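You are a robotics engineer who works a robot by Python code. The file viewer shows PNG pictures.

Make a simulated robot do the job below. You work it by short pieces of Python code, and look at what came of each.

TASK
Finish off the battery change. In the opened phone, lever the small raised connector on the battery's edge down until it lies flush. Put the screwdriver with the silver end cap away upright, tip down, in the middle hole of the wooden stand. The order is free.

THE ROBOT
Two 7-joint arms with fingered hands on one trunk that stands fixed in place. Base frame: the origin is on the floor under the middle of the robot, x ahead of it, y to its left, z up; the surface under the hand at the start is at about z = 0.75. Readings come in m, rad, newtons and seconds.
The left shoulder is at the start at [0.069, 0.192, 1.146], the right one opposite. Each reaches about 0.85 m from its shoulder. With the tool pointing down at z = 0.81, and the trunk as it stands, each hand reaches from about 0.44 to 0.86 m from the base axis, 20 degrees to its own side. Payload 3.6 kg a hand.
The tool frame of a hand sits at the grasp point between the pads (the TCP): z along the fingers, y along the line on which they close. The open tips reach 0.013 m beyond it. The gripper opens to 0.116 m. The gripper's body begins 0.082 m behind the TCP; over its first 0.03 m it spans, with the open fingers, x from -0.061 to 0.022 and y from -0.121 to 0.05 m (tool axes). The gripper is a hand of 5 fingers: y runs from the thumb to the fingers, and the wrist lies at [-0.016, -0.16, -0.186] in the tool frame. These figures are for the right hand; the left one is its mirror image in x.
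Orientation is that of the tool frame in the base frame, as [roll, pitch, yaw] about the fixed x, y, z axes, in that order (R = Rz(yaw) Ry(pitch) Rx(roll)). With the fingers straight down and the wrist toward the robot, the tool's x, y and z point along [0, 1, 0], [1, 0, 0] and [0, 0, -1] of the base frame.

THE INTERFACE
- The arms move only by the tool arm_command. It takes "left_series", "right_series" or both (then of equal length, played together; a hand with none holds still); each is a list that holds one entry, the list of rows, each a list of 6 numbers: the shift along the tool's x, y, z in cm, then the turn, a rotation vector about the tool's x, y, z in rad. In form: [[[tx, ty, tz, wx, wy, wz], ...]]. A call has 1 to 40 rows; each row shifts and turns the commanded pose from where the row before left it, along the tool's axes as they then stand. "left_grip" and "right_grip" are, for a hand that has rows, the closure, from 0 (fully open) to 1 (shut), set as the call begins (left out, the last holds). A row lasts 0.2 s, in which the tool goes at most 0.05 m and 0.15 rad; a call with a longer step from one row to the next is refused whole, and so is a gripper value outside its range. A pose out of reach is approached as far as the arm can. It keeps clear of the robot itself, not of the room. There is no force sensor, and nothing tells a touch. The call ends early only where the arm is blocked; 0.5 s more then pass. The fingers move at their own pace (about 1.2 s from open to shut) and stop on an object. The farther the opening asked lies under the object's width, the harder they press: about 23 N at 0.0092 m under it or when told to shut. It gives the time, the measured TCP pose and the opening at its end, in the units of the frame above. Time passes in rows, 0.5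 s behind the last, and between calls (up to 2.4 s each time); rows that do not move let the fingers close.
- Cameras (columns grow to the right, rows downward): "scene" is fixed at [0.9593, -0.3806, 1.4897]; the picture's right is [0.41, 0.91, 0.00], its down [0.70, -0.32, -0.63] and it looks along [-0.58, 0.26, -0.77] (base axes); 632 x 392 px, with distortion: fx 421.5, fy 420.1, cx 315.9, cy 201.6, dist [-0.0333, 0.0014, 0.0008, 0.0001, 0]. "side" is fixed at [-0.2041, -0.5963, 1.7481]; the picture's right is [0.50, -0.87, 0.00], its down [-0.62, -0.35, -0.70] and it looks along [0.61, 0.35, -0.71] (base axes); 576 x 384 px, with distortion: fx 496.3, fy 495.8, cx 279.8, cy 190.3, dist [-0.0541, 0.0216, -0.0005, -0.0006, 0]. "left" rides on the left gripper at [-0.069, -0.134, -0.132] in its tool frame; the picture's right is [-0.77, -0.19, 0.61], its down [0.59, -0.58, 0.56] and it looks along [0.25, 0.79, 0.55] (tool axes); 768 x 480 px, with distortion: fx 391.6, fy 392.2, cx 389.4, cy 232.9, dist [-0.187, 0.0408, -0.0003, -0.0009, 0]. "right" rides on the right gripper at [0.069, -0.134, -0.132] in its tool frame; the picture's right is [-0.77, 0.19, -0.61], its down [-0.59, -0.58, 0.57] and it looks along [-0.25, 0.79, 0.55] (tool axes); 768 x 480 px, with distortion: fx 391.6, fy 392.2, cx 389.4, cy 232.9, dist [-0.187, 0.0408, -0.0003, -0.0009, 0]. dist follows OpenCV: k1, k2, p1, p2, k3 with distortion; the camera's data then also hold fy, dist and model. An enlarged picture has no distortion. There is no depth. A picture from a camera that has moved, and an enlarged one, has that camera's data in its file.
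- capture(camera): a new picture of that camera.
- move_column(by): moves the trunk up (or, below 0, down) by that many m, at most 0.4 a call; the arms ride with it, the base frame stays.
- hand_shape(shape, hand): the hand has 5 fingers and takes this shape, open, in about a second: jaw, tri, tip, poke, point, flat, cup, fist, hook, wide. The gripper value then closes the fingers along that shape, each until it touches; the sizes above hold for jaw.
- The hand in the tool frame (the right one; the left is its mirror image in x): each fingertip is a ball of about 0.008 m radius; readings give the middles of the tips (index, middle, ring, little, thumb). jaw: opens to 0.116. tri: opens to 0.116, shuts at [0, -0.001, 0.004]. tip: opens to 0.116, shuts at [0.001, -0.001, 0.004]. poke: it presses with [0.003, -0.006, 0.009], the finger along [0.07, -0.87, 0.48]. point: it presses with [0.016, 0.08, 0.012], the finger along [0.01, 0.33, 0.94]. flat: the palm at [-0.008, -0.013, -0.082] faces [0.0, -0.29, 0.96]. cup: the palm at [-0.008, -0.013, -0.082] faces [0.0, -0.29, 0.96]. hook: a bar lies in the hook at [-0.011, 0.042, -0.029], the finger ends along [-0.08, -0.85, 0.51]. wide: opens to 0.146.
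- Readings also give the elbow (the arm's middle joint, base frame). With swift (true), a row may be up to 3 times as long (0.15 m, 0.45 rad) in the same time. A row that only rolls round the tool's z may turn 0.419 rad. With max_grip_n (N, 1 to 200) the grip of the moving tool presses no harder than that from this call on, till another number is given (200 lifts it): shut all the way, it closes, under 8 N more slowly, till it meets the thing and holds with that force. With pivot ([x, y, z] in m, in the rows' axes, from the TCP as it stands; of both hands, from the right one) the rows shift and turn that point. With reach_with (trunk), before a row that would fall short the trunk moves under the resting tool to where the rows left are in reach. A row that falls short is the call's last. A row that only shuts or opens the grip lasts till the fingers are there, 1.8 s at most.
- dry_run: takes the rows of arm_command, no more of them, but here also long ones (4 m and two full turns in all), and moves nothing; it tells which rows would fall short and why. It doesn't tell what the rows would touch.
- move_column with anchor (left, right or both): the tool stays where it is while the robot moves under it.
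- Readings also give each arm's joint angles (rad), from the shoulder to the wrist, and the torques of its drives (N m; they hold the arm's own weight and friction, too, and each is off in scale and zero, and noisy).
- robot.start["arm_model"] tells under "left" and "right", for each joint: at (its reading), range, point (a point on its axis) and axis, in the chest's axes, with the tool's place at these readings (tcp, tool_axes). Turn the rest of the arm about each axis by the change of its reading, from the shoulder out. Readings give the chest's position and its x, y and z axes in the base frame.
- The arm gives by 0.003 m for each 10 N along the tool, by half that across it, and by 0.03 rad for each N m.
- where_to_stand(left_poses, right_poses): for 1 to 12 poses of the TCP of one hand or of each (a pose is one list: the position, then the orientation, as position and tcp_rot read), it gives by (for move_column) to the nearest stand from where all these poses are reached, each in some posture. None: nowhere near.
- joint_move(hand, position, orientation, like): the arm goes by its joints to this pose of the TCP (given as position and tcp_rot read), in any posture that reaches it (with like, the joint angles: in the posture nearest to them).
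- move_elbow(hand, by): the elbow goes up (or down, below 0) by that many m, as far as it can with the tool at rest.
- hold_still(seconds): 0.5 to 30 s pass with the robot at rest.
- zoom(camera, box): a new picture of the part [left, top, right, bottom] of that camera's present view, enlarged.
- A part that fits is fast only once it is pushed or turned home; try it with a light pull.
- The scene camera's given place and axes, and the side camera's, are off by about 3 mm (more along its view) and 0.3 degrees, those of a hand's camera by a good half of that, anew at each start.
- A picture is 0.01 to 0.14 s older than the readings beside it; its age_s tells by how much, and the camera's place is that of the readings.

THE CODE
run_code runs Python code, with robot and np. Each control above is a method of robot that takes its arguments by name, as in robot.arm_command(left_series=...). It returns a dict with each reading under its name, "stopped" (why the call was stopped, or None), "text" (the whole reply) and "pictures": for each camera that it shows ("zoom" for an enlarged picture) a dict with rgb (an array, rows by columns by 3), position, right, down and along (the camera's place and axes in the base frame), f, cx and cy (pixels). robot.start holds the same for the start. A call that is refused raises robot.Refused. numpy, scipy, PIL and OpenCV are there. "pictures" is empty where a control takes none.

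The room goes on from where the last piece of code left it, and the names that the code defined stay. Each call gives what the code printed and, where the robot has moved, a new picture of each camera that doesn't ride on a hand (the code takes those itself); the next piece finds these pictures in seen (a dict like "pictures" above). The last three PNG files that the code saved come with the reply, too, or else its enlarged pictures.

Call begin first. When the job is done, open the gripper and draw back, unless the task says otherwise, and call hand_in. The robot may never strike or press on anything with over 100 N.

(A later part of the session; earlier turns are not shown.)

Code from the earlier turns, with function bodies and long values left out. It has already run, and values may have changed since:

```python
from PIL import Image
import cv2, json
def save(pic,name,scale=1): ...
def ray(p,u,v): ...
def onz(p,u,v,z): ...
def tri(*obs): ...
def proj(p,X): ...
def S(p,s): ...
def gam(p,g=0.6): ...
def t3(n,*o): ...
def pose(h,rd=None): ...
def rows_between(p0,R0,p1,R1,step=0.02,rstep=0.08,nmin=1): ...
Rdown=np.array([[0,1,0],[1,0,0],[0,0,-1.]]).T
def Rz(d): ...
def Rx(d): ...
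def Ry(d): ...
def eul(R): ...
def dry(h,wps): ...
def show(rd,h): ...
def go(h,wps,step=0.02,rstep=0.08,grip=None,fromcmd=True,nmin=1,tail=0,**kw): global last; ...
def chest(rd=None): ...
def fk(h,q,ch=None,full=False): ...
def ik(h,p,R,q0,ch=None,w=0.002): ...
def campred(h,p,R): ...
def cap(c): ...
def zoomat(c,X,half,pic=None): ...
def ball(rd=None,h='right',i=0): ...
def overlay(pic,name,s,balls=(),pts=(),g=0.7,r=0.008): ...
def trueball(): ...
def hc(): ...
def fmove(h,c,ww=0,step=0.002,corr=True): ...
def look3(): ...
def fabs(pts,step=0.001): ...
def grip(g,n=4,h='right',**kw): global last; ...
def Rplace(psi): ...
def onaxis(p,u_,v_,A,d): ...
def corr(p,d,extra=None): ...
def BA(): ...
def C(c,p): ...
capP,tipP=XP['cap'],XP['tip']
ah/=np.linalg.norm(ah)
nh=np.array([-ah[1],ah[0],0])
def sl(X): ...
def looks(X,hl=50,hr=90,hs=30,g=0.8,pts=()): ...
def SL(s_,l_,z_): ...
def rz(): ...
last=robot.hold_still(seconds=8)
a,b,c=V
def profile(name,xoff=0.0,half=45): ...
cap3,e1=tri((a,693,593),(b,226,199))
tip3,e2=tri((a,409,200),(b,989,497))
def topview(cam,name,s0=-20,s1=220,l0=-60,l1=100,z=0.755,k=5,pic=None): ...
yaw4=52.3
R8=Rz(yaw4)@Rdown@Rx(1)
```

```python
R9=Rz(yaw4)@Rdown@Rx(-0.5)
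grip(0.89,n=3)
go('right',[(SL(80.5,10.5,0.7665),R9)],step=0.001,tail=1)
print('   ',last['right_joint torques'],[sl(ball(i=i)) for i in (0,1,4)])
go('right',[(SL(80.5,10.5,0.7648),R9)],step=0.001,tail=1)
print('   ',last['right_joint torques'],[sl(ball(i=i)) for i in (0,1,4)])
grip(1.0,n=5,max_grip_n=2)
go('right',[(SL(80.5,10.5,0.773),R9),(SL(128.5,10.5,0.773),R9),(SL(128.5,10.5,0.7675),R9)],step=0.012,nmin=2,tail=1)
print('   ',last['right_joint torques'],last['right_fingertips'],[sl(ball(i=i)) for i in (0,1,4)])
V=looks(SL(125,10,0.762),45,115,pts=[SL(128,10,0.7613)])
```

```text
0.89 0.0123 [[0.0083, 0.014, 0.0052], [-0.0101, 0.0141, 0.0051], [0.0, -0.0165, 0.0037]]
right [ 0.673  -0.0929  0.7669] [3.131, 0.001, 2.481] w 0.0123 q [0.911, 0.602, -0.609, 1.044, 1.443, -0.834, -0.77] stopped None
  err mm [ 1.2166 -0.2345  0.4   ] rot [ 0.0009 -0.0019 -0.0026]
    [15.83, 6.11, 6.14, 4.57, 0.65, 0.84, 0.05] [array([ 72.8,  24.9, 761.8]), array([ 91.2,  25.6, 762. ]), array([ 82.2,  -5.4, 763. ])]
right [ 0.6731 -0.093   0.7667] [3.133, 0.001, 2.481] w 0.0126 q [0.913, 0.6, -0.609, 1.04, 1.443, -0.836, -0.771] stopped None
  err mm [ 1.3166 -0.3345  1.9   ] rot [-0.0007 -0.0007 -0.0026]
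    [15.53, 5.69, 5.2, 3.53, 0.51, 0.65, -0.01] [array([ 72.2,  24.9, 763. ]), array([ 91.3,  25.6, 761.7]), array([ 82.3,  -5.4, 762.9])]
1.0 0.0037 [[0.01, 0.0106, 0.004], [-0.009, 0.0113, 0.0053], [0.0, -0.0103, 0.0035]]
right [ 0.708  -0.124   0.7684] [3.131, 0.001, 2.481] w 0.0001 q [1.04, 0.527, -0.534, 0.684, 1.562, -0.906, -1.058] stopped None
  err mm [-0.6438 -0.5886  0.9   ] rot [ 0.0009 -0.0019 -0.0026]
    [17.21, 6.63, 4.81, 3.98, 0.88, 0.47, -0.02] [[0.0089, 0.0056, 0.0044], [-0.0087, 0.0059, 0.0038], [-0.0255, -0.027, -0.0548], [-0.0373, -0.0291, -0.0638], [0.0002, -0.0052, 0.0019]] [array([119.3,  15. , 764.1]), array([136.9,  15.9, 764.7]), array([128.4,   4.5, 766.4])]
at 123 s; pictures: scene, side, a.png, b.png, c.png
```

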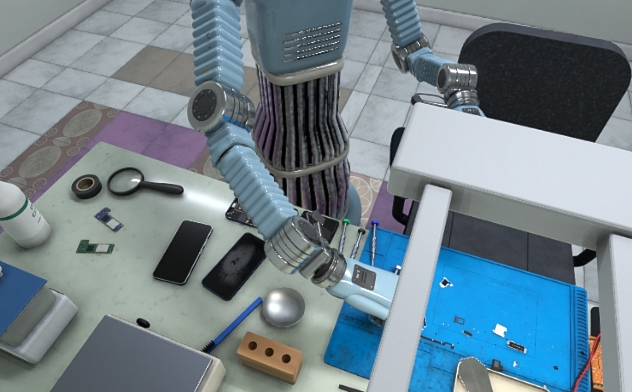

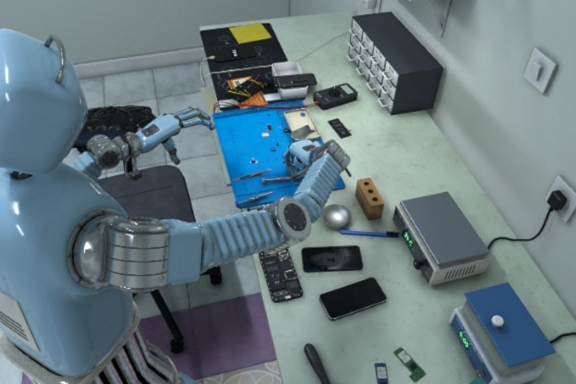

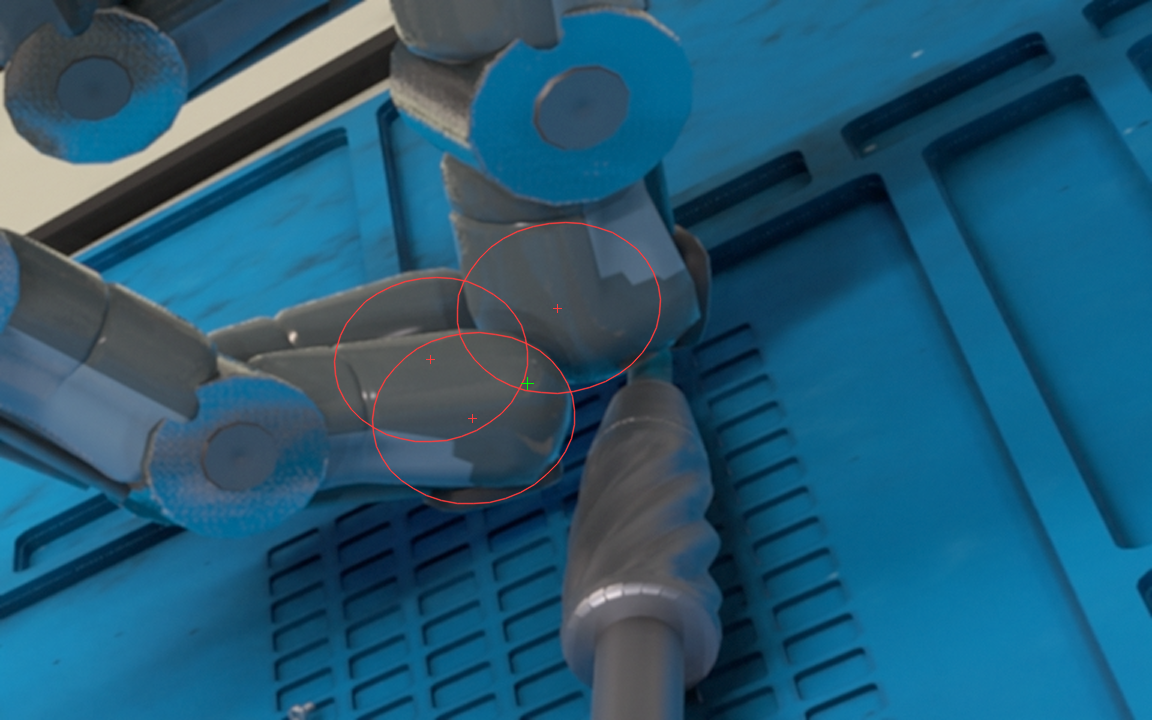

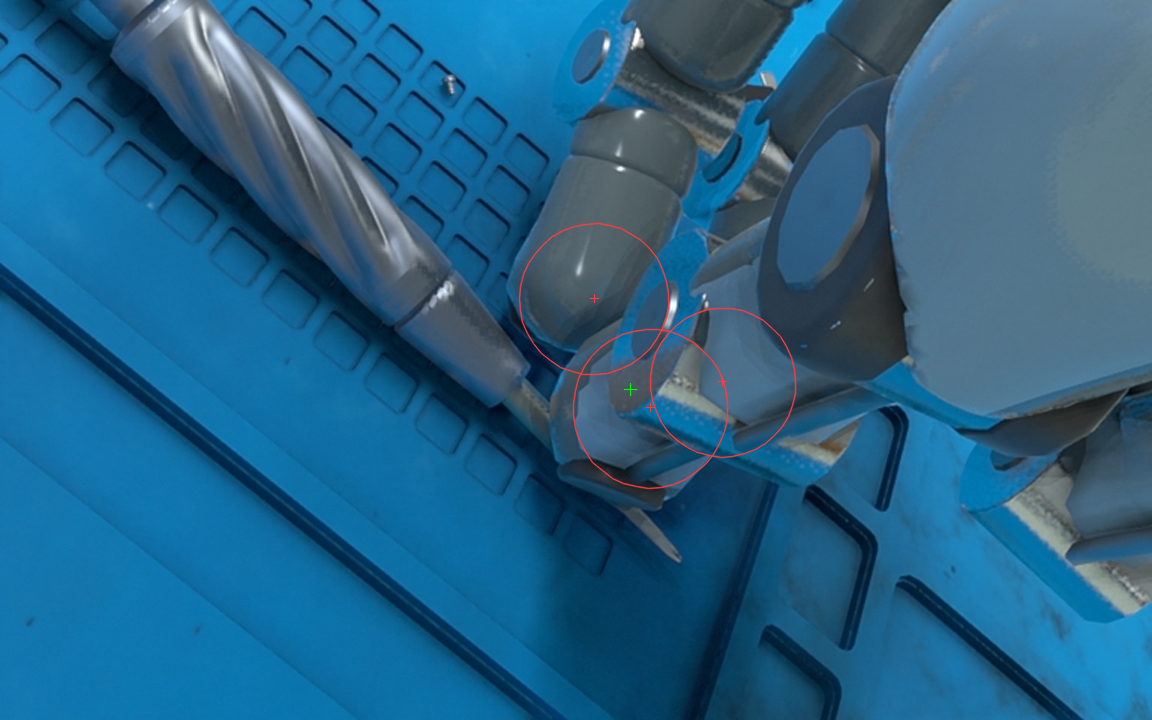

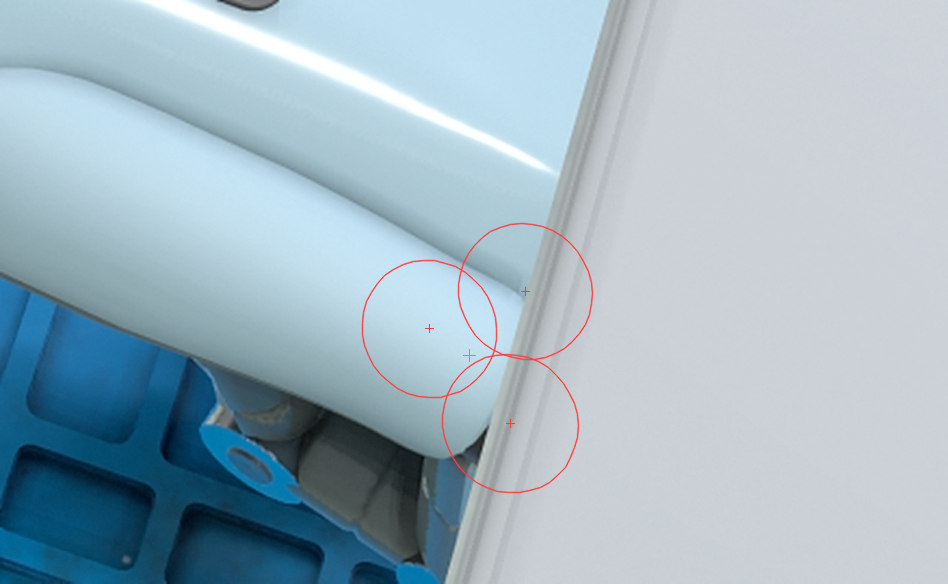

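```python
go('right',[(SL(128.5,10.5,0.78),R9)],step=0.004)
go('right',[(SL(95,10.5,0.835),R9)],step=0.012,grip=0.86,tail=1)
V=looks(SL(88,8,0.76),55,115,45);a,b,c=V
tg=SL(80,10,0.76)
for yaw in (-10,-20,-30):
  for tilt in (-45,-55):
    R=Rz(yaw)@Rdown@Rx(tilt)
    for l_ in (10,20):
      for zc in (0.80,0.815):
        cp=SL(-240,l_,zc)
        p=cp-R@np.array([-0.069,-0.134,-0.132])
        uv=proj(campred('left',p,R),tg)
        q,e,mg=ik('left',p,R,last['left_joint angles'])
        pts=fk('left',q,full=True)[2]
        print(yaw,tilt,l_,zc,p,uv.round(),round(e,4),round(mg,2),'el',pts[3],'wr',pts[5])
```

```text
right [ 0.7077 -0.1233  0.7813] [3.133, 0.001, 2.482] w 0.0001 q [1.038, 0.548, -0.539, 0.737, 1.546, -0.916, -1.007] stopped None
  err mm [-0.9438  0.1114  1.3   ] rot [-0.0007 -0.0007 -0.0016]
right [ 0.6827 -0.1041  0.8342] [3.133, 0.001, 2.481] w 0.0153 q [0.981, 0.674, -0.572, 1.124, 1.435, -0.946, -0.665] stopped None
  err mm [-0.2183 -2.1467 -0.8   ] rot [-0.0007 -0.0007 -0.0026]
-10 -45 10 0.8 [0.6226 0.1475 0.8014] [730. 136.] 0.0 0.61 el [0.0987 0.2513 0.8384] wr [0.3841 0.206  0.8201]
-10 -45 10 0.815 [0.6226 0.1475 0.8164] [744. 154.] 0.0 0.6 el [0.0977 0.2483 0.8378] wr [0.3841 0.206  0.8351]
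-10 -45 20 0.8 [0.629  0.1552 0.8014] [744. 127.] 0.0 0.63 el [0.1052 0.2586 0.8408] wr [0.3905 0.2137 0.8201]
-10 -45 20 0.815 [0.629  0.1552 0.8164] [758. 145.] 0.0 0.62 el [0.1041 0.2558 0.84  ] wr [0.3905 0.2137 0.8351]
-10 -55 10 0.8 [0.6195 0.1481 0.8341] [785. 192.] 0.0 0.65 el [0.0988 0.2611 0.8405] wr [0.3816 0.2065 0.8099]
-10 -55 10 0.815 [0.6195 0.1481 0.8491] [803. 210.] 0.0 0.64 el [0.0973 0.2597 0.84  ] wr [0.3816 0.2065 0.8249]
-10 -55 20 0.8 [0.6259 0.1558 0.8341] [801. 181.] 0.0 0.67 el [0.1052 0.2672 0.8428] wr [0.388  0.2142 0.8099]
-10 -55 20 0.815 [0.6259 0.1558 0.8491] [821. 200.] 0.0 0.66 el [0.1036 0.2661 0.8423] wr [0.388  0.2142 0.8249]
-20 -45 10 0.8 [0.6257 0.1128 0.8014] [662. 184.] 0.0 0.8 el [0.1281 0.3009 0.8574] wr [0.401  0.2117 0.8201]
-20 -45 10 0.815 [0.6257 0.1128 0.8164] [674. 201.] 0.0 0.8 el [0.1263 0.3006 0.8568] wr [0.401  0.2117 0.8351]
-20 -45 20 0.8 [0.6321 0.1204 0.8014] [674. 176.] 0.0 0.82 el [0.1347 0.3073 0.8614] wr [0.4074 0.2194 0.8201]
-20 -45 20 0.815 [0.6321 0.1204 0.8164] [686. 193.] 0.0 0.82 el [0.1328 0.3075 0.861 ] wr [0.4074 0.2194 0.8351]
-20 -55 10 0.8 [0.6228 0.1138 0.8341] [710. 242.] 0.0 0.8 el [0.1268 0.3008 0.857 ] wr [0.3986 0.2126 0.8099]
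-20 -55 10 0.815 [0.6228 0.1138 0.8491] [724. 260.] 0.0 0.8 el [0.1252 0.3024 0.8573] wr [0.3986 0.2126 0.8249]
-20 -55 20 0.8 [0.6292 0.1215 0.8341] [723. 234.] 0.0 0.82 el [0.1329 0.3057 0.8604] wr [0.405  0.2203 0.8099]
-20 -55 20 0.815 [0.6292 0.1215 0.8491] [736. 251.] 0.0 0.82 el [0.1313 0.3078 0.8608] wr [0.405  0.2203 0.8249]
-30 -45 10 0.8 [0.6227 0.078  0.8014] [600. 228.] 0.0001 0.96 el [0.1639 0.3361 0.8842] wr [0.4187 0.2144 0.8201]
-30 -45 10 0.815 [0.6227 0.078  0.8164] [611. 244.] 0.0001 0.97 el [0.1625 0.3396 0.8856] wr [0.4187 0.2144 0.8351]
-30 -45 20 0.8 [0.6291 0.0856 0.8014] [610. 220.] 0.0001 0.98 el [0.1699 0.3404 0.8889] wr [0.4251 0.2221 0.8201]
-30 -45 20 0.815 [0.6291 0.0856 0.8164] [622. 236.] 0.0001 0.99 el [0.1686 0.3444 0.8907] wr [0.4251 0.2221 0.8351]
-30 -55 10 0.8 [0.62   0.0795 0.8341] [645. 288.] 0.0001 0.92 el [0.1581 0.3278 0.8777] wr [0.4164 0.2157 0.8099]
-30 -55 10 0.815 [0.62   0.0795 0.8491] [657. 305.] 0.0001 0.93 el [0.157  0.3322 0.8795] wr [0.4164 0.2157 0.8249]
-30 -55 20 0.8 [0.6265 0.0872 0.8341] [656. 280.] 0.0001 0.94 el [0.1637 0.3311 0.8814] wr [0.4228 0.2234 0.8099]
-30 -55 20 0.815 [0.6265 0.0872 0.8491] [668. 297.] 0.0001 0.95 el [0.1625 0.3359 0.8835] wr [0.4228 0.2234 0.8249]
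at 126 s; pictures: scene, side, a.png, b.png, c.png
```

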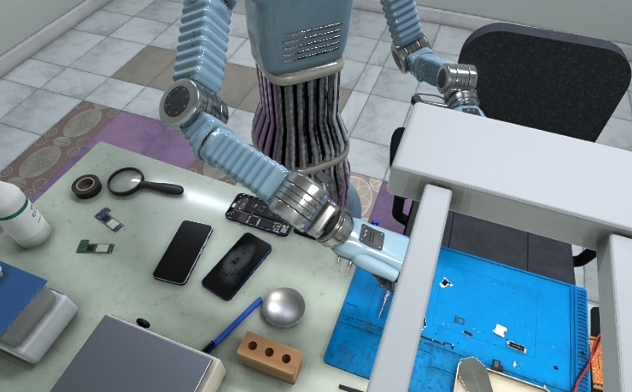

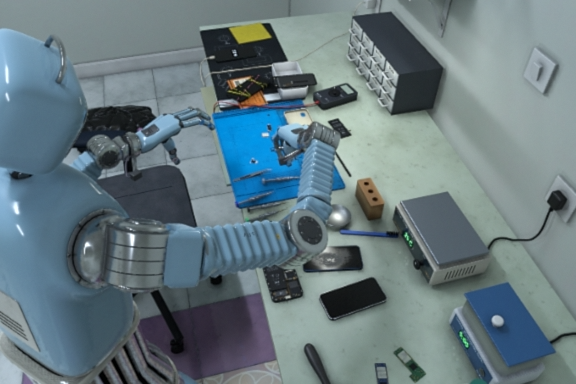

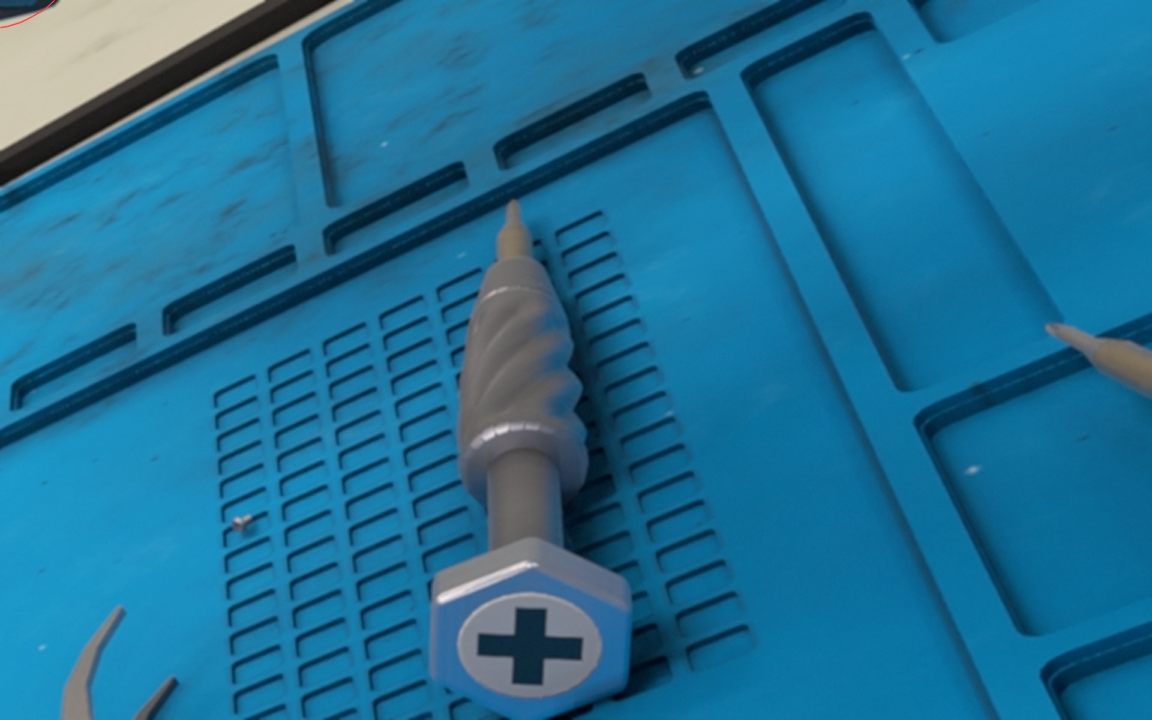

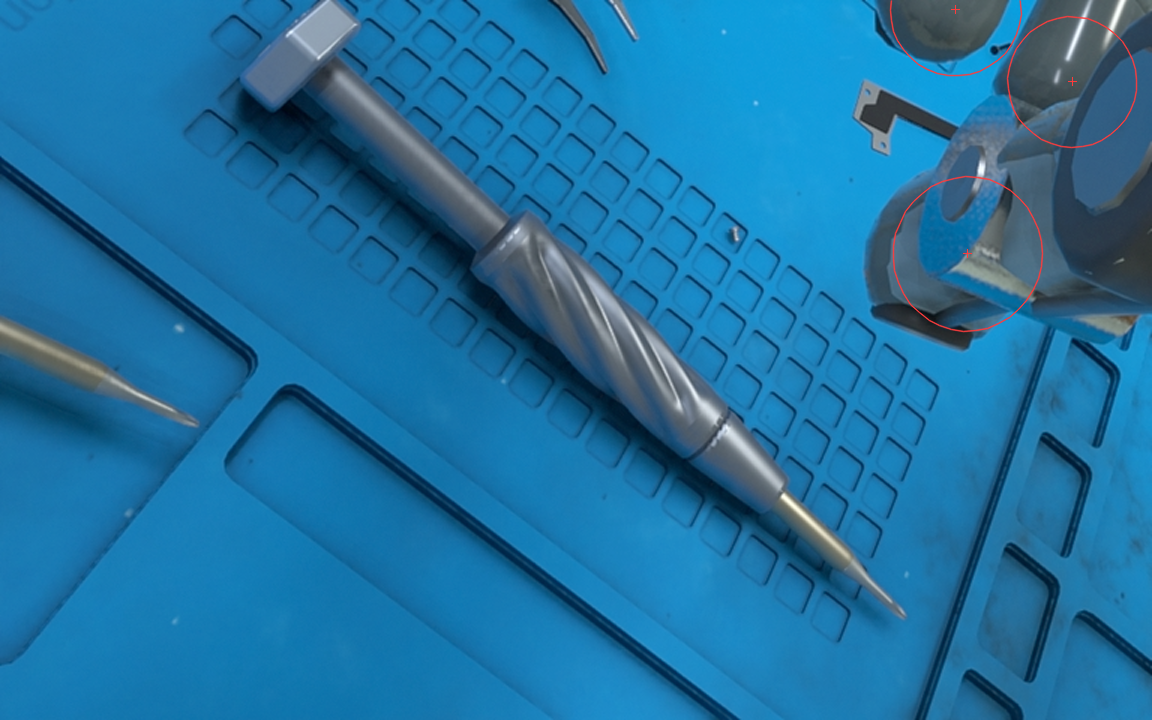

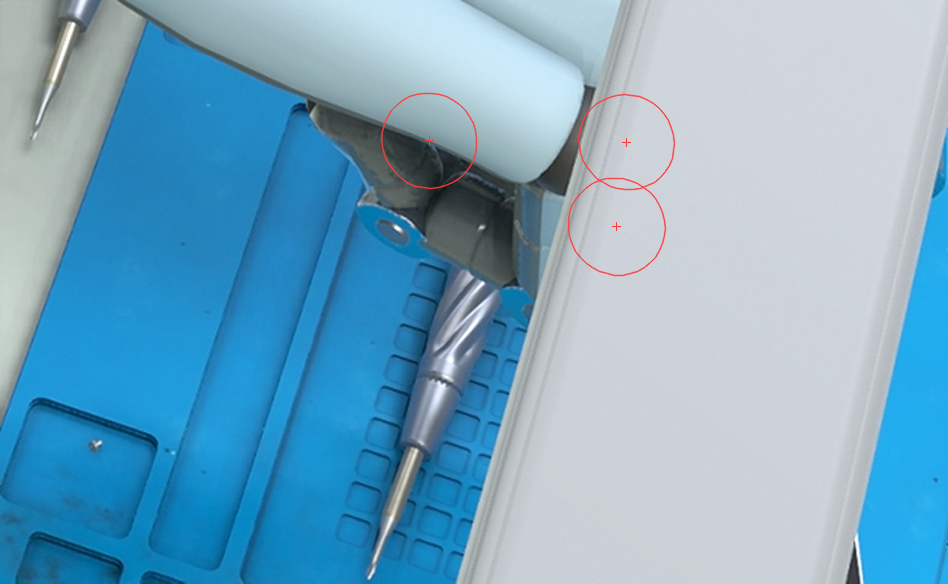

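```python
tip4,e2=tri((a,513,201),(b,905,616));cap4=onz(a,530,646,0.7618)
print(sl(cap4),sl(tip4),e2,np.linalg.norm(cap4-tip4))
sc=seen['scene']
for z_ in (0.8,0.9,1.0): print('backrest',z_,onz(sc,470,28,z_),onz(sc,620,50,z_))
for z_ in (0.6,0.7): print('armrest',z_,onz(sc,398,135,z_),onz(sc,400,220,z_))
sd=seen['side']
print(tri((sc,470,30),(sd,75,112)))
d4=tip4-cap4;d4[2]=0;d4/=np.linalg.norm(d4);n4=np.array([-d4[1],d4[0],0]);yaw5=np.degrees(np.arctan2(d4[1],d4[0]))+90;print(yaw5)
cp=cap4-d4*0.27;cp[2]=0.812
Rl3=Rz(-34)@Rdown@Rx(-55);pl3=cp-Rl3@np.array([-0.069,-0.134,-0.132])
print(pl3,proj(campred('left',pl3,Rl3),cap4+d4*0.05))
q,e,mg=ik('left',pl3,Rl3,last['left_joint angles']);print(fk('left',q,full=True)[2])
print(dry('left',[(pl3+[0,0,0.03],Rl3),(pl3,Rl3)])[:400])
```

```text
[ 26.8  17.2 761.8] [141.9  -1.1 757.2] [0.43, 0.43] 0.11670585623249542
backrest 0.8 [-0.0159  0.6132  0.8   ] [0.2781 0.9663 0.8   ]
backrest 0.9 [0.1255 0.4691 0.9   ] [0.3768 0.771  0.9   ]
backrest 1.0 [0.2669 0.325  1.    ] [0.4756 0.5757 1.    ]
armrest 0.6 [0.1545 0.2687 0.6   ] [0.4443 0.0971 0.6   ]
armrest 0.7 [0.2449 0.1957 0.7   ] [0.5022 0.0434 0.7   ]
(array([0.3525, 0.2497, 1.0684]), [16.16, 16.16])
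41.12535615849777
[0.6492 0.104  0.8461] [685.8806 277.0186]
[array([0.0568, 0.1253, 1.1441]), array([0.0662, 0.1928, 1.145 ]), array([0.0979, 0.2448, 1.074 ]), array([0.196 , 0.3502, 0.9072]), array([0.2815, 0.3329, 0.8655]), array([0.4555, 0.2541, 0.8219]), array([0.4999, 0.2241, 0.8342])]
every row is in reach
left fingertips at the last pose, as now bent (base frame): [[0.68, 0.073, 0.897], [0.691, 0.089, 0.897], [0.697, 0.106, 0.9], [0.693, 0.128, 0.912], [0.621, 0.124, 0.789]]
at 126 s; pictures: scene, side
```

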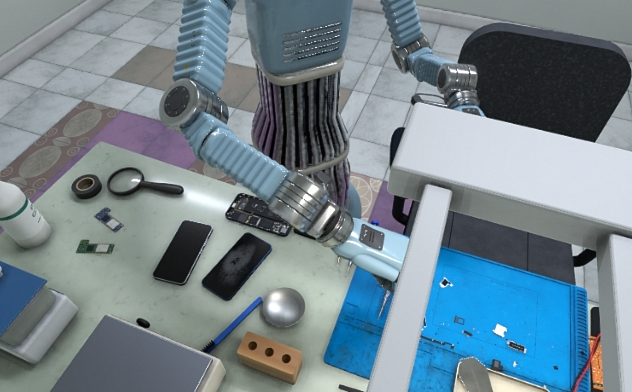

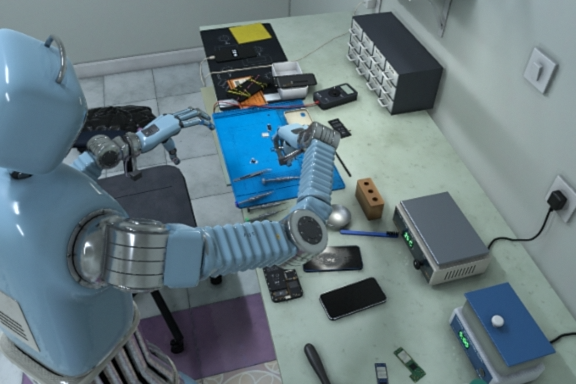

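```python
print(last['left_elbow'])
for z_ in (0.6,0.7,0.8,0.9,1.0): 
    X=onz(sc,470,28,z_);Y=onz(sc,620,50,z_);print(z_,X,proj(sd,X).round(),Y,proj(sd,Y).round())
for uv in [(205,245),(172,165),(150,285)]: print('seat',onz(sd,*uv,0.47))
save(gam(robot.zoom(camera='side',box=[0,60,260,320])['pictures']['zoom']),'a.png',2)
save(gam(robot.zoom(camera='scene',box=[370,0,632,300])['pictures']['zoom']),'b.png',2)
Rr=cap('right');save(gam(Rr),'c.png',1.3)
```

```text
[0.1028, 0.3023, 0.8543]
0.6 [-0.2987  0.9014  0.6   ] [-224.  315.] [0.0805 1.3569 0.6   ] [-167.  173.]
0.7 [-0.1573  0.7573  0.7   ] [-164.  278.] [0.1793 1.1616 0.7   ] [-124.  153.]
0.8 [-0.0159  0.6132  0.8   ] [-101.  239.] [0.2781 0.9663 0.8   ] [-77. 131.]
0.9 [0.1255 0.4691 0.9   ] [-35. 197.] [0.3768 0.771  0.9   ] [-24. 107.]
1.0 [0.2669 0.325  1.    ] [ 38. 151.] [0.4756 0.5757 1.    ] [36. 79.]
seat [0.552 0.121 0.47 ]
seat [0.805  0.4599 0.47  ]
seat [0.3404 0.1752 0.47  ]
at 126 s; pictures: a.png, b.png, c.png
```

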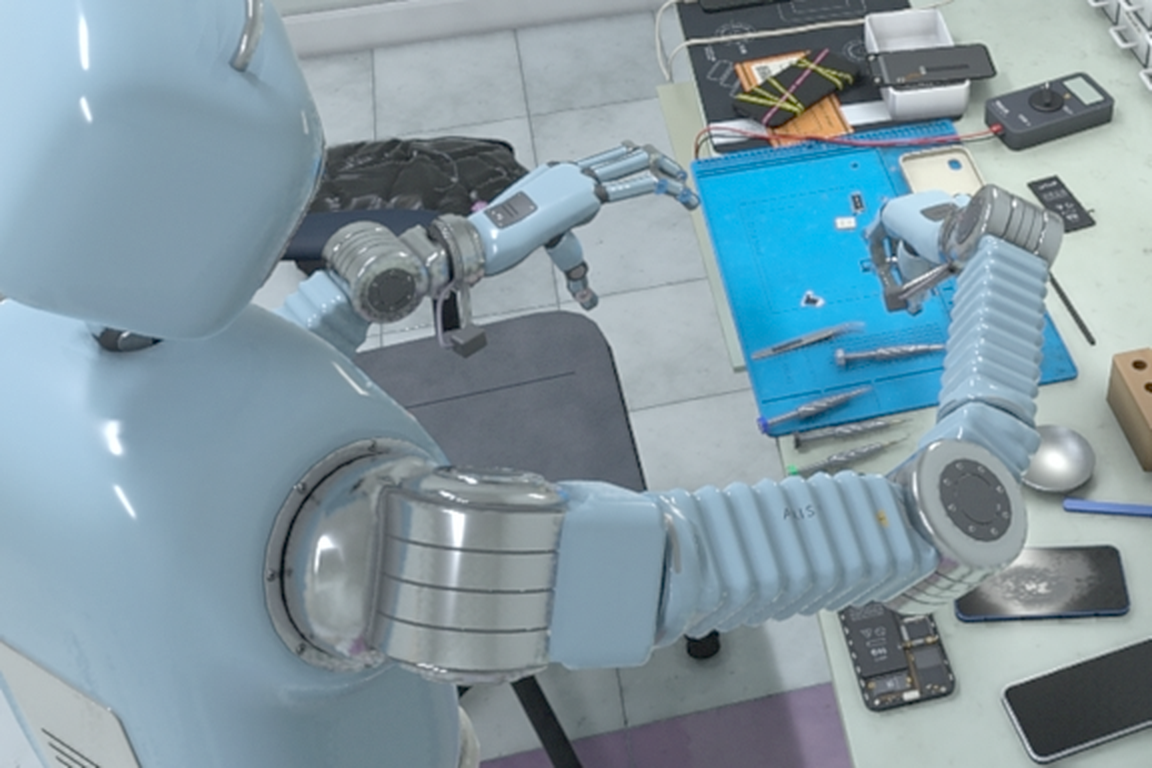

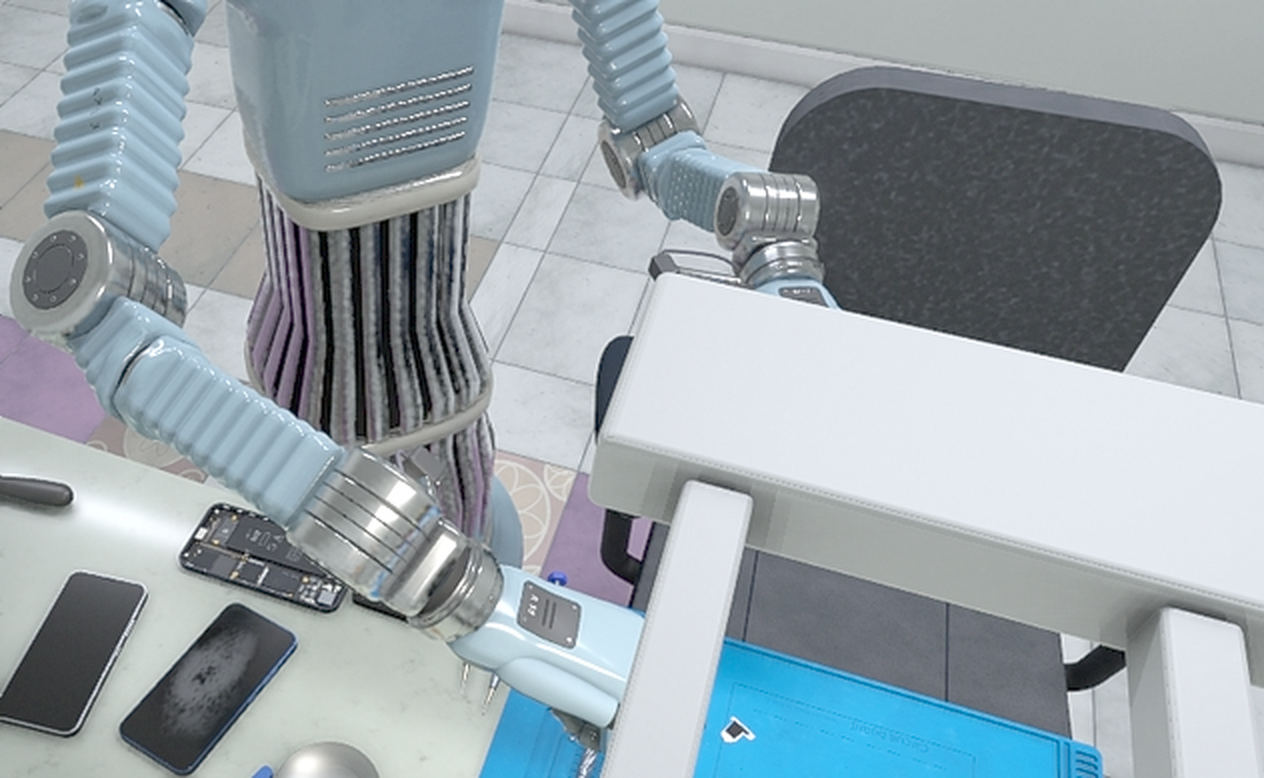

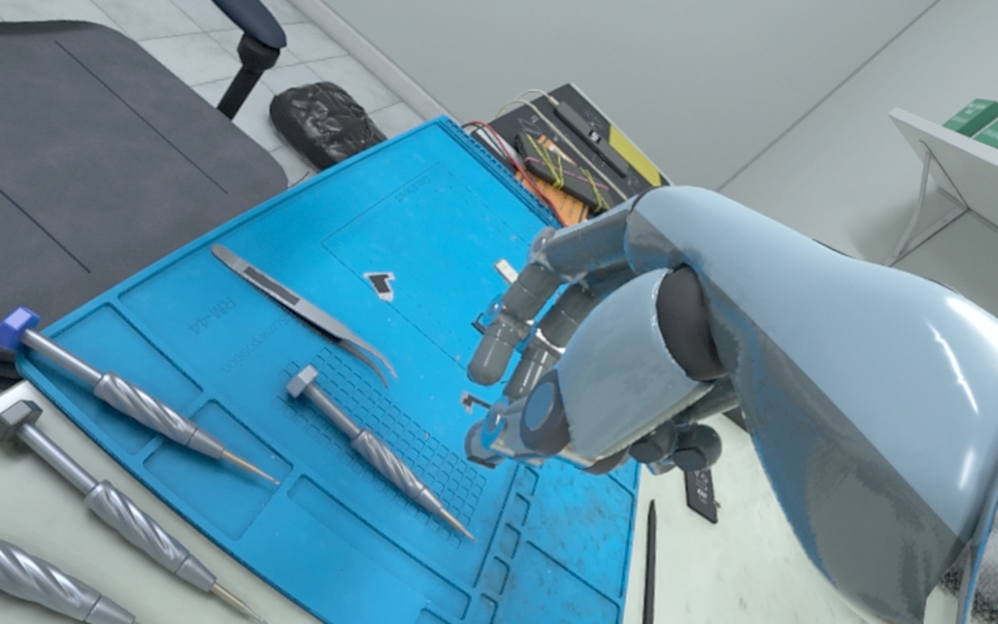

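```python
last=robot.hand_shape(shape='fist',hand='left')
Rl3=Rz(-19)@Rdown@Rx(-50);pl3=SL(-235,20,0.808)-Rl3@np.array([-0.069,-0.134,-0.132]);print(pl3)
go('left',[(pl3+[0,0,0.03],Rl3)]);print(last['left_elbow'])
if last['left_elbow'][1]<0.33:
    go('left',[(pl3,Rl3)],step=0.01);print(last['left_elbow'])
R10=Rz(yaw5)@Rdown@Rx(-0.5)
G4=cap4+d4*0.054
go('right',[([G4[0],G4[1],0.80],R10)],step=0.012)
go('right',[([G4[0],G4[1],0.774],R10)],step=0.005,tail=1)
print([sl(ball(i=i)) for i in (0,1,4)])
save(gam(cap('left')),'a.png')
def prof(name,ctr,dirn,half=40,z0=0.7535,g=0.6,circ=True):
    z=C('left',zoomat('left',ctr+[0,0,0.006],half))
    nn=np.array([-dirn[1],dirn[0],0]);k=16
    ys=np.linspace(0.04,-0.032,72*k);zs=np.linspace(0.036,-0.008,44*k)
    Y,Z=np.meshgrid(ys,zs);X=np.array([ctr[0],ctr[1],z0])+Y[...,None]*nn+Z[...,None]*np.array([0,0,1.])-z['position']
    dd=X@z['along'];mu=(z['f']*(X@z['right'])/dd+z['cx']).astype(np.float32);mv=(z['f']*(X@z['down'])/dd+z['cy']).astype(np.float32)
    im=cv2.remap(gam(z,g)['rgb'],mu,mv,cv2.INTER_CUBIC)
    for yy in range(-30,41,5): cv2.putText(im,'|'+str(yy),(int((40-yy)*k)-2,14),0,0.4,(255,0,0))
    for zz in range(-5,36,5): cv2.putText(im,'-'+str(zz),(0,int((36-zz)*k)+4),0,0.4,(255,0,0))
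    cv2.line(im,(0,36*k),(72*k,36*k),(255,255,0),1)
    Image.fromarray(im).save(name);return z
prof('b.png',G4,d4);
```

```text
[0.6351 0.121  0.8258]
left [0.6332 0.1212 0.8558] [2.268, 0.002, 1.24] w 0.0 q [0.246, 0.403, -0.267, 1.641, 0.625, 0.077, -0.206] stopped None
  err mm [-1.9021  0.2022 -0.002 ] rot [-0.0022 -0.0002  0.0008]
[0.1299, 0.3027, 0.86]
left [0.6348 0.1226 0.826 ] [2.27, 0.004, 1.239] w 0.0 q [0.262, 0.424, -0.332, 1.536, 0.621, 0.188, -0.176] stopped None
  err mm [-0.3021  1.6022  0.198 ] rot [-0.0034  0.0023 -0.0002]
[0.1349, 0.3068, 0.8596]
right [ 0.6696 -0.0955  0.8016] [3.138, -0.001, 2.291] w 0.0153 q [0.888, 0.696, -0.654, 1.3, 1.175, -0.792, -0.269] stopped None
  err mm [-0.7192 -1.7003  1.6   ] rot [-0.0026  0.0045  0.0024]
right [ 0.671  -0.094   0.7749] [3.136, 0.002, 2.294] w 0.0153 q [0.869, 0.661, -0.665, 1.243, 1.182, -0.747, -0.323] stopped None
  err mm [ 0.6808 -0.2003  0.9   ] rot [-0.0036  0.001   0.0054]
[array([ 74.4,  26.3, 770.4]), array([ 91.6,  23.5, 772. ]), array([ 78.1,  -7.6, 772.6])]
at 133 s; pictures: scene, side, a.png, b.png
```

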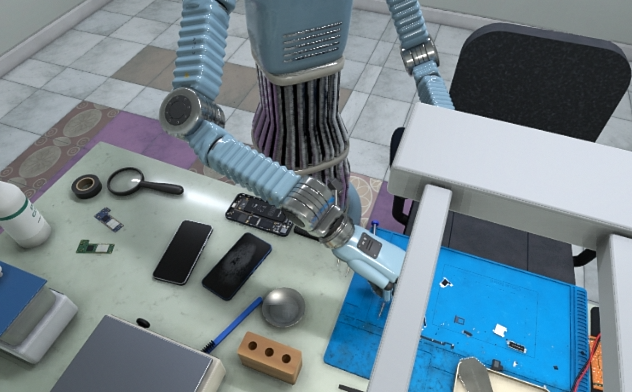

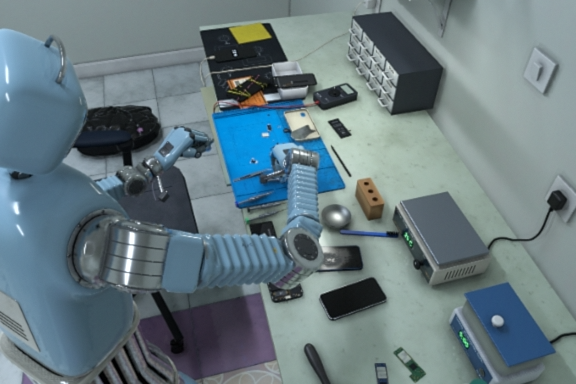

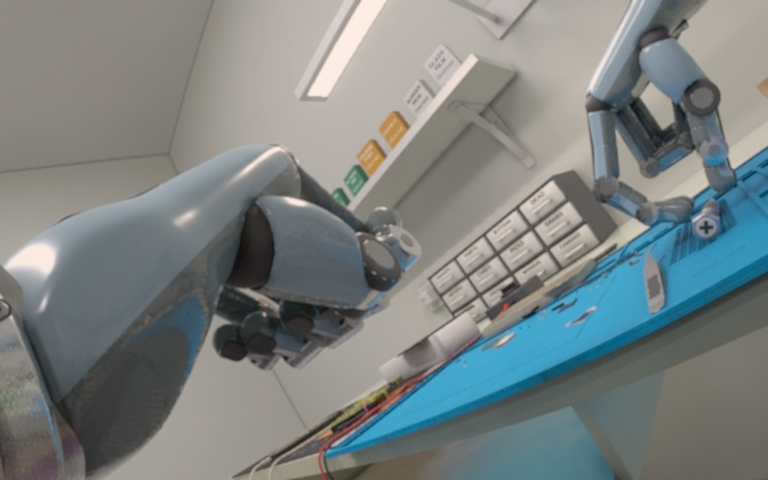

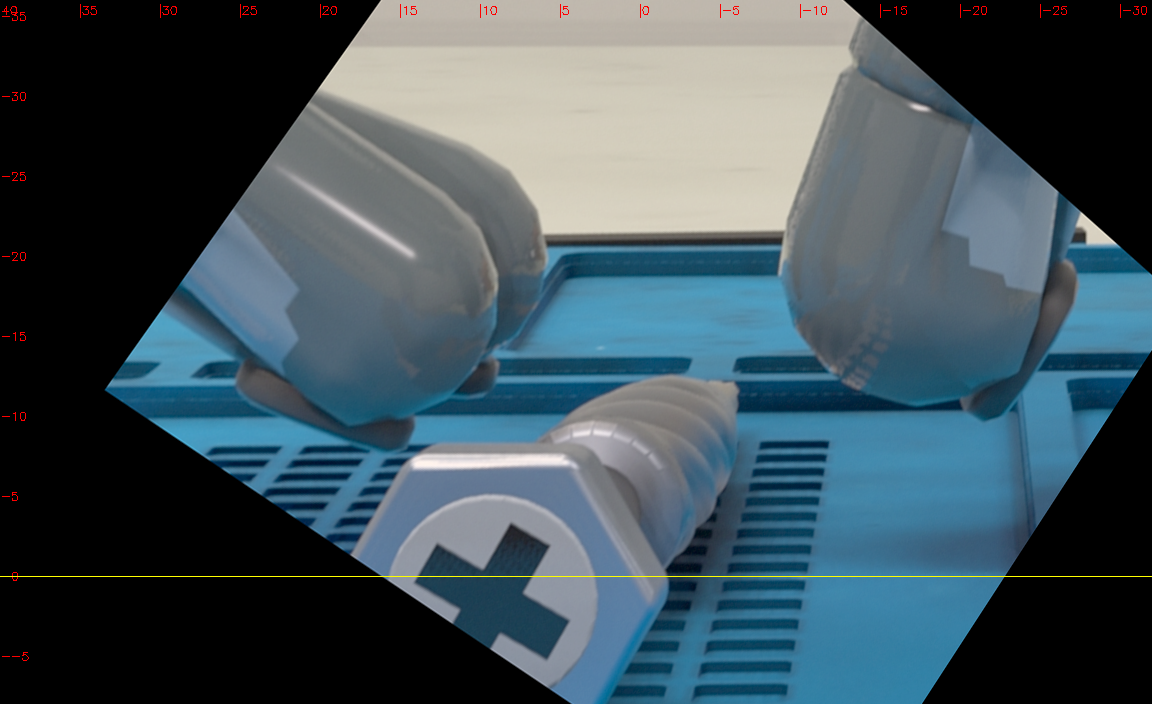

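```python
ims=[]
for zz in (0.767,0.765,0.763):
    go('right',[([G4[0],G4[1],zz],R10)],step=0.001,tail=2)
    print('   ',last['right_joint torques'],last['right_fingertips'][0],last['right_fingertips'][1],last['right_fingertips'][4])
    prof(f'p{len(ims)}.png',G4,d4,half=48);ims.append(1)
```

```text
right [ 0.6709 -0.0938  0.7671] [3.136, 0.0, 2.294] w 0.0153 q [0.86, 0.651, -0.667, 1.227, 1.183, -0.733, -0.34] stopped None
  err mm [ 0.5808 -0.0003  0.1   ] rot [-0.0021  0.0024  0.0054]
    [16.06, 5.29, 6.85, 3.96, 0.33, 1.14, -0.02] [0.0089, 0.0161, 0.0046] [-0.0085, 0.016, 0.003] [0.0001, -0.0168, 0.0022]
right [ 0.6696 -0.0948  0.7663] [3.136, 0.002, 2.294] w 0.0154 q [0.862, 0.649, -0.667, 1.222, 1.185, -0.733, -0.344] stopped None
  err mm [-0.7192 -1.0003  1.3   ] rot [-0.0036  0.001   0.0054]
    [14.87, 5.84, 6.39, 3.72, 0.3, 1.0, 0.01] [0.0089, 0.0161, 0.0046] [-0.0085, 0.016, 0.003] [0.0001, -0.0168, 0.0022]
right [ 0.6698 -0.0948  0.7666] [3.135, 0.001, 2.295] w 0.0151 q [0.86, 0.649, -0.667, 1.222, 1.185, -0.731, -0.344] stopped None
  err mm [-0.5192 -1.0003  3.6   ] rot [-0.0022  0.0009  0.0064]
    [12.37, 5.51, 4.85, 2.52, 0.06, 0.18, -0.12] [0.0089, 0.0161, 0.0046] [-0.0085, 0.016, 0.003] [0.0002, -0.0169, 0.0041]
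at 138 s; pictures: scene, side, p0.png, p1.png, p2.png
```

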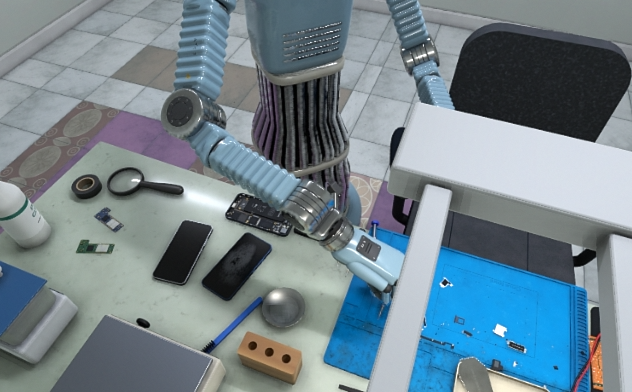

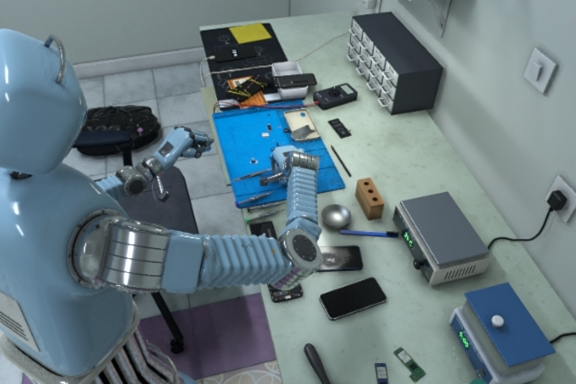

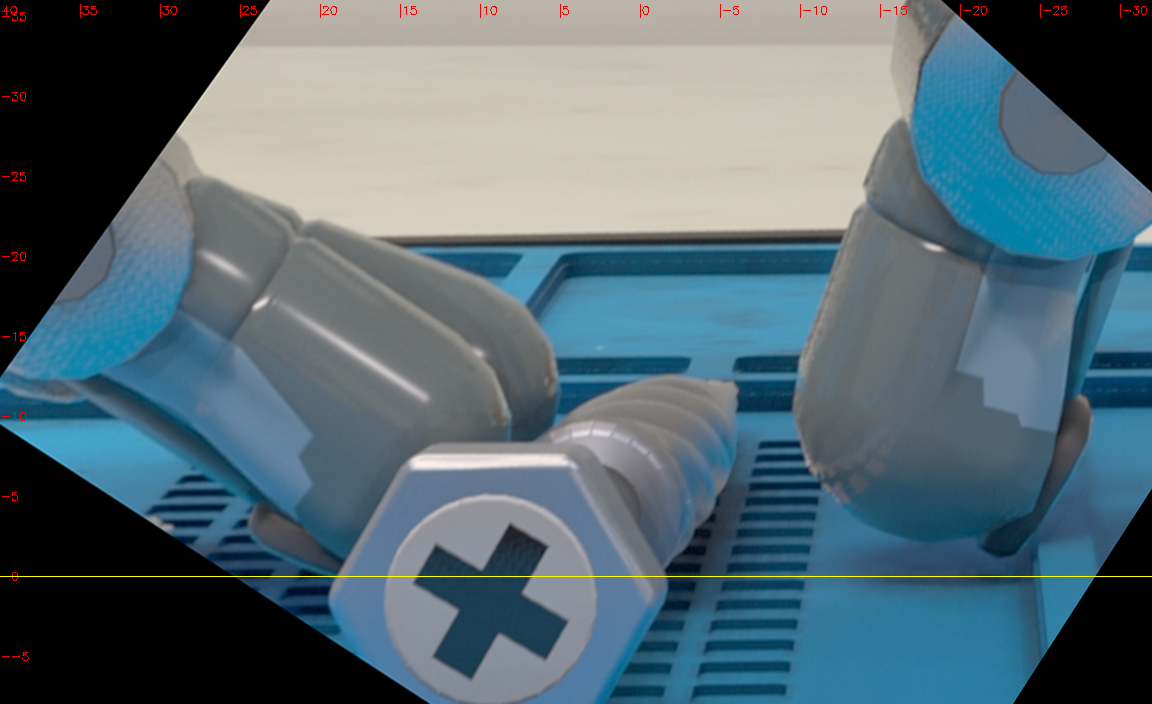

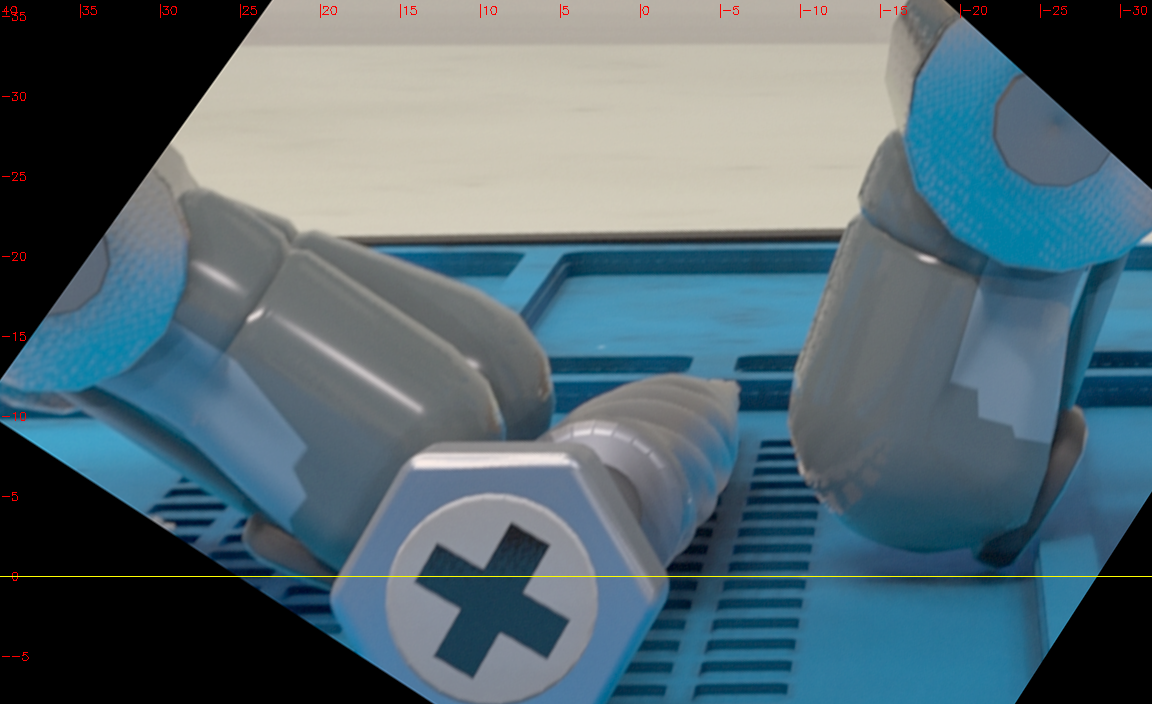

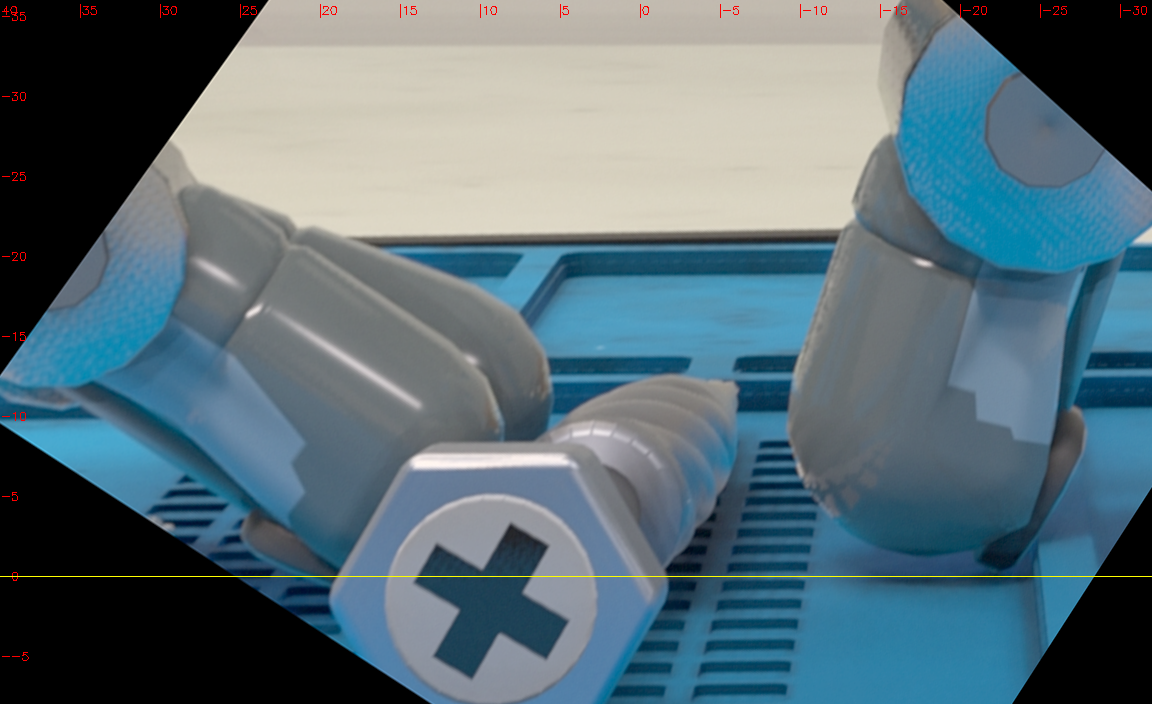

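```python
go('right',[([G4[0],G4[1],0.7644],R10)],step=0.001,tail=1)
grip(1.0,n=8,max_grip_n=4.5)
prof('a.png',G4,d4,half=48)
go('right',[([G4[0],G4[1],0.7705],R10)],step=0.0015)
prof('b.png',G4,d4,half=48)
print(last['right_fingertips'])
f=np.array(last['right_fingertips']);gap=(f[0,1]+f[1,1])/2-f[4,1];print('gap',gap)
G5=G4+ah*0.049
if gap>0.019:
    go('right',[([G5[0],G5[1],0.7705],R10),([G5[0],G5[1],0.768],R10)],step=0.008)
    print(last['right_fingertips'],last['right_joint torques'])
    grip(0.88,n=3)
    overlay(C('right',zoomat('right',G5,125)),'c.png',1.5,g=0.8)
```

```text
right [ 0.6698 -0.0945  0.7668] [3.135, 0.001, 2.295] w 0.0152 q [0.86, 0.649, -0.667, 1.223, 1.185, -0.731, -0.342] stopped None
  err mm [-0.5192 -0.7003  2.4   ] rot [-0.0022  0.0009  0.0064]
1.0 0.0037 [[0.0086, 0.0103, 0.0047], [-0.0093, 0.0105, 0.0043], [-0.0003, -0.011, 0.0037]]
right [ 0.6701 -0.0944  0.7714] [3.137, 0.001, 2.294] w 0.0037 q [0.862, 0.656, -0.663, 1.234, 1.183, -0.74, -0.335] stopped None
  err mm [-0.2192 -0.6003  0.9   ] rot [-0.0035  0.0024  0.0054]
[[0.0086, 0.0103, 0.0047], [-0.0093, 0.0105, 0.0043], [-0.0258, -0.0263, -0.062], [-0.0373, -0.0283, -0.0693], [-0.0003, -0.011, 0.0037]]
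gap 0.0214
right [ 0.7071 -0.1256  0.7677] [3.132, 0.002, 2.286] w 0.0038 q [0.949, 0.6, -0.614, 0.953, 1.358, -0.749, -0.618] stopped None
  err mm [-0.8475 -0.4138 -0.3   ] rot [-0.0009 -0.002  -0.0026]
[[0.0086, 0.0103, 0.0047], [-0.0093, 0.0105, 0.0043], [-0.0258, -0.0263, -0.062], [-0.0373, -0.0283, -0.0693], [-0.0003, -0.011, 0.0037]] [16.33, 5.66, 5.86, 3.69, 0.58, 0.65, 0.0]
0.88 0.0123 [[0.0089, 0.0146, 0.0059], [-0.0091, 0.0153, 0.0045], [0.0003, -0.0157, 0.0039]]
at 146 s; pictures: scene, side, a.png, b.png, c.png
```

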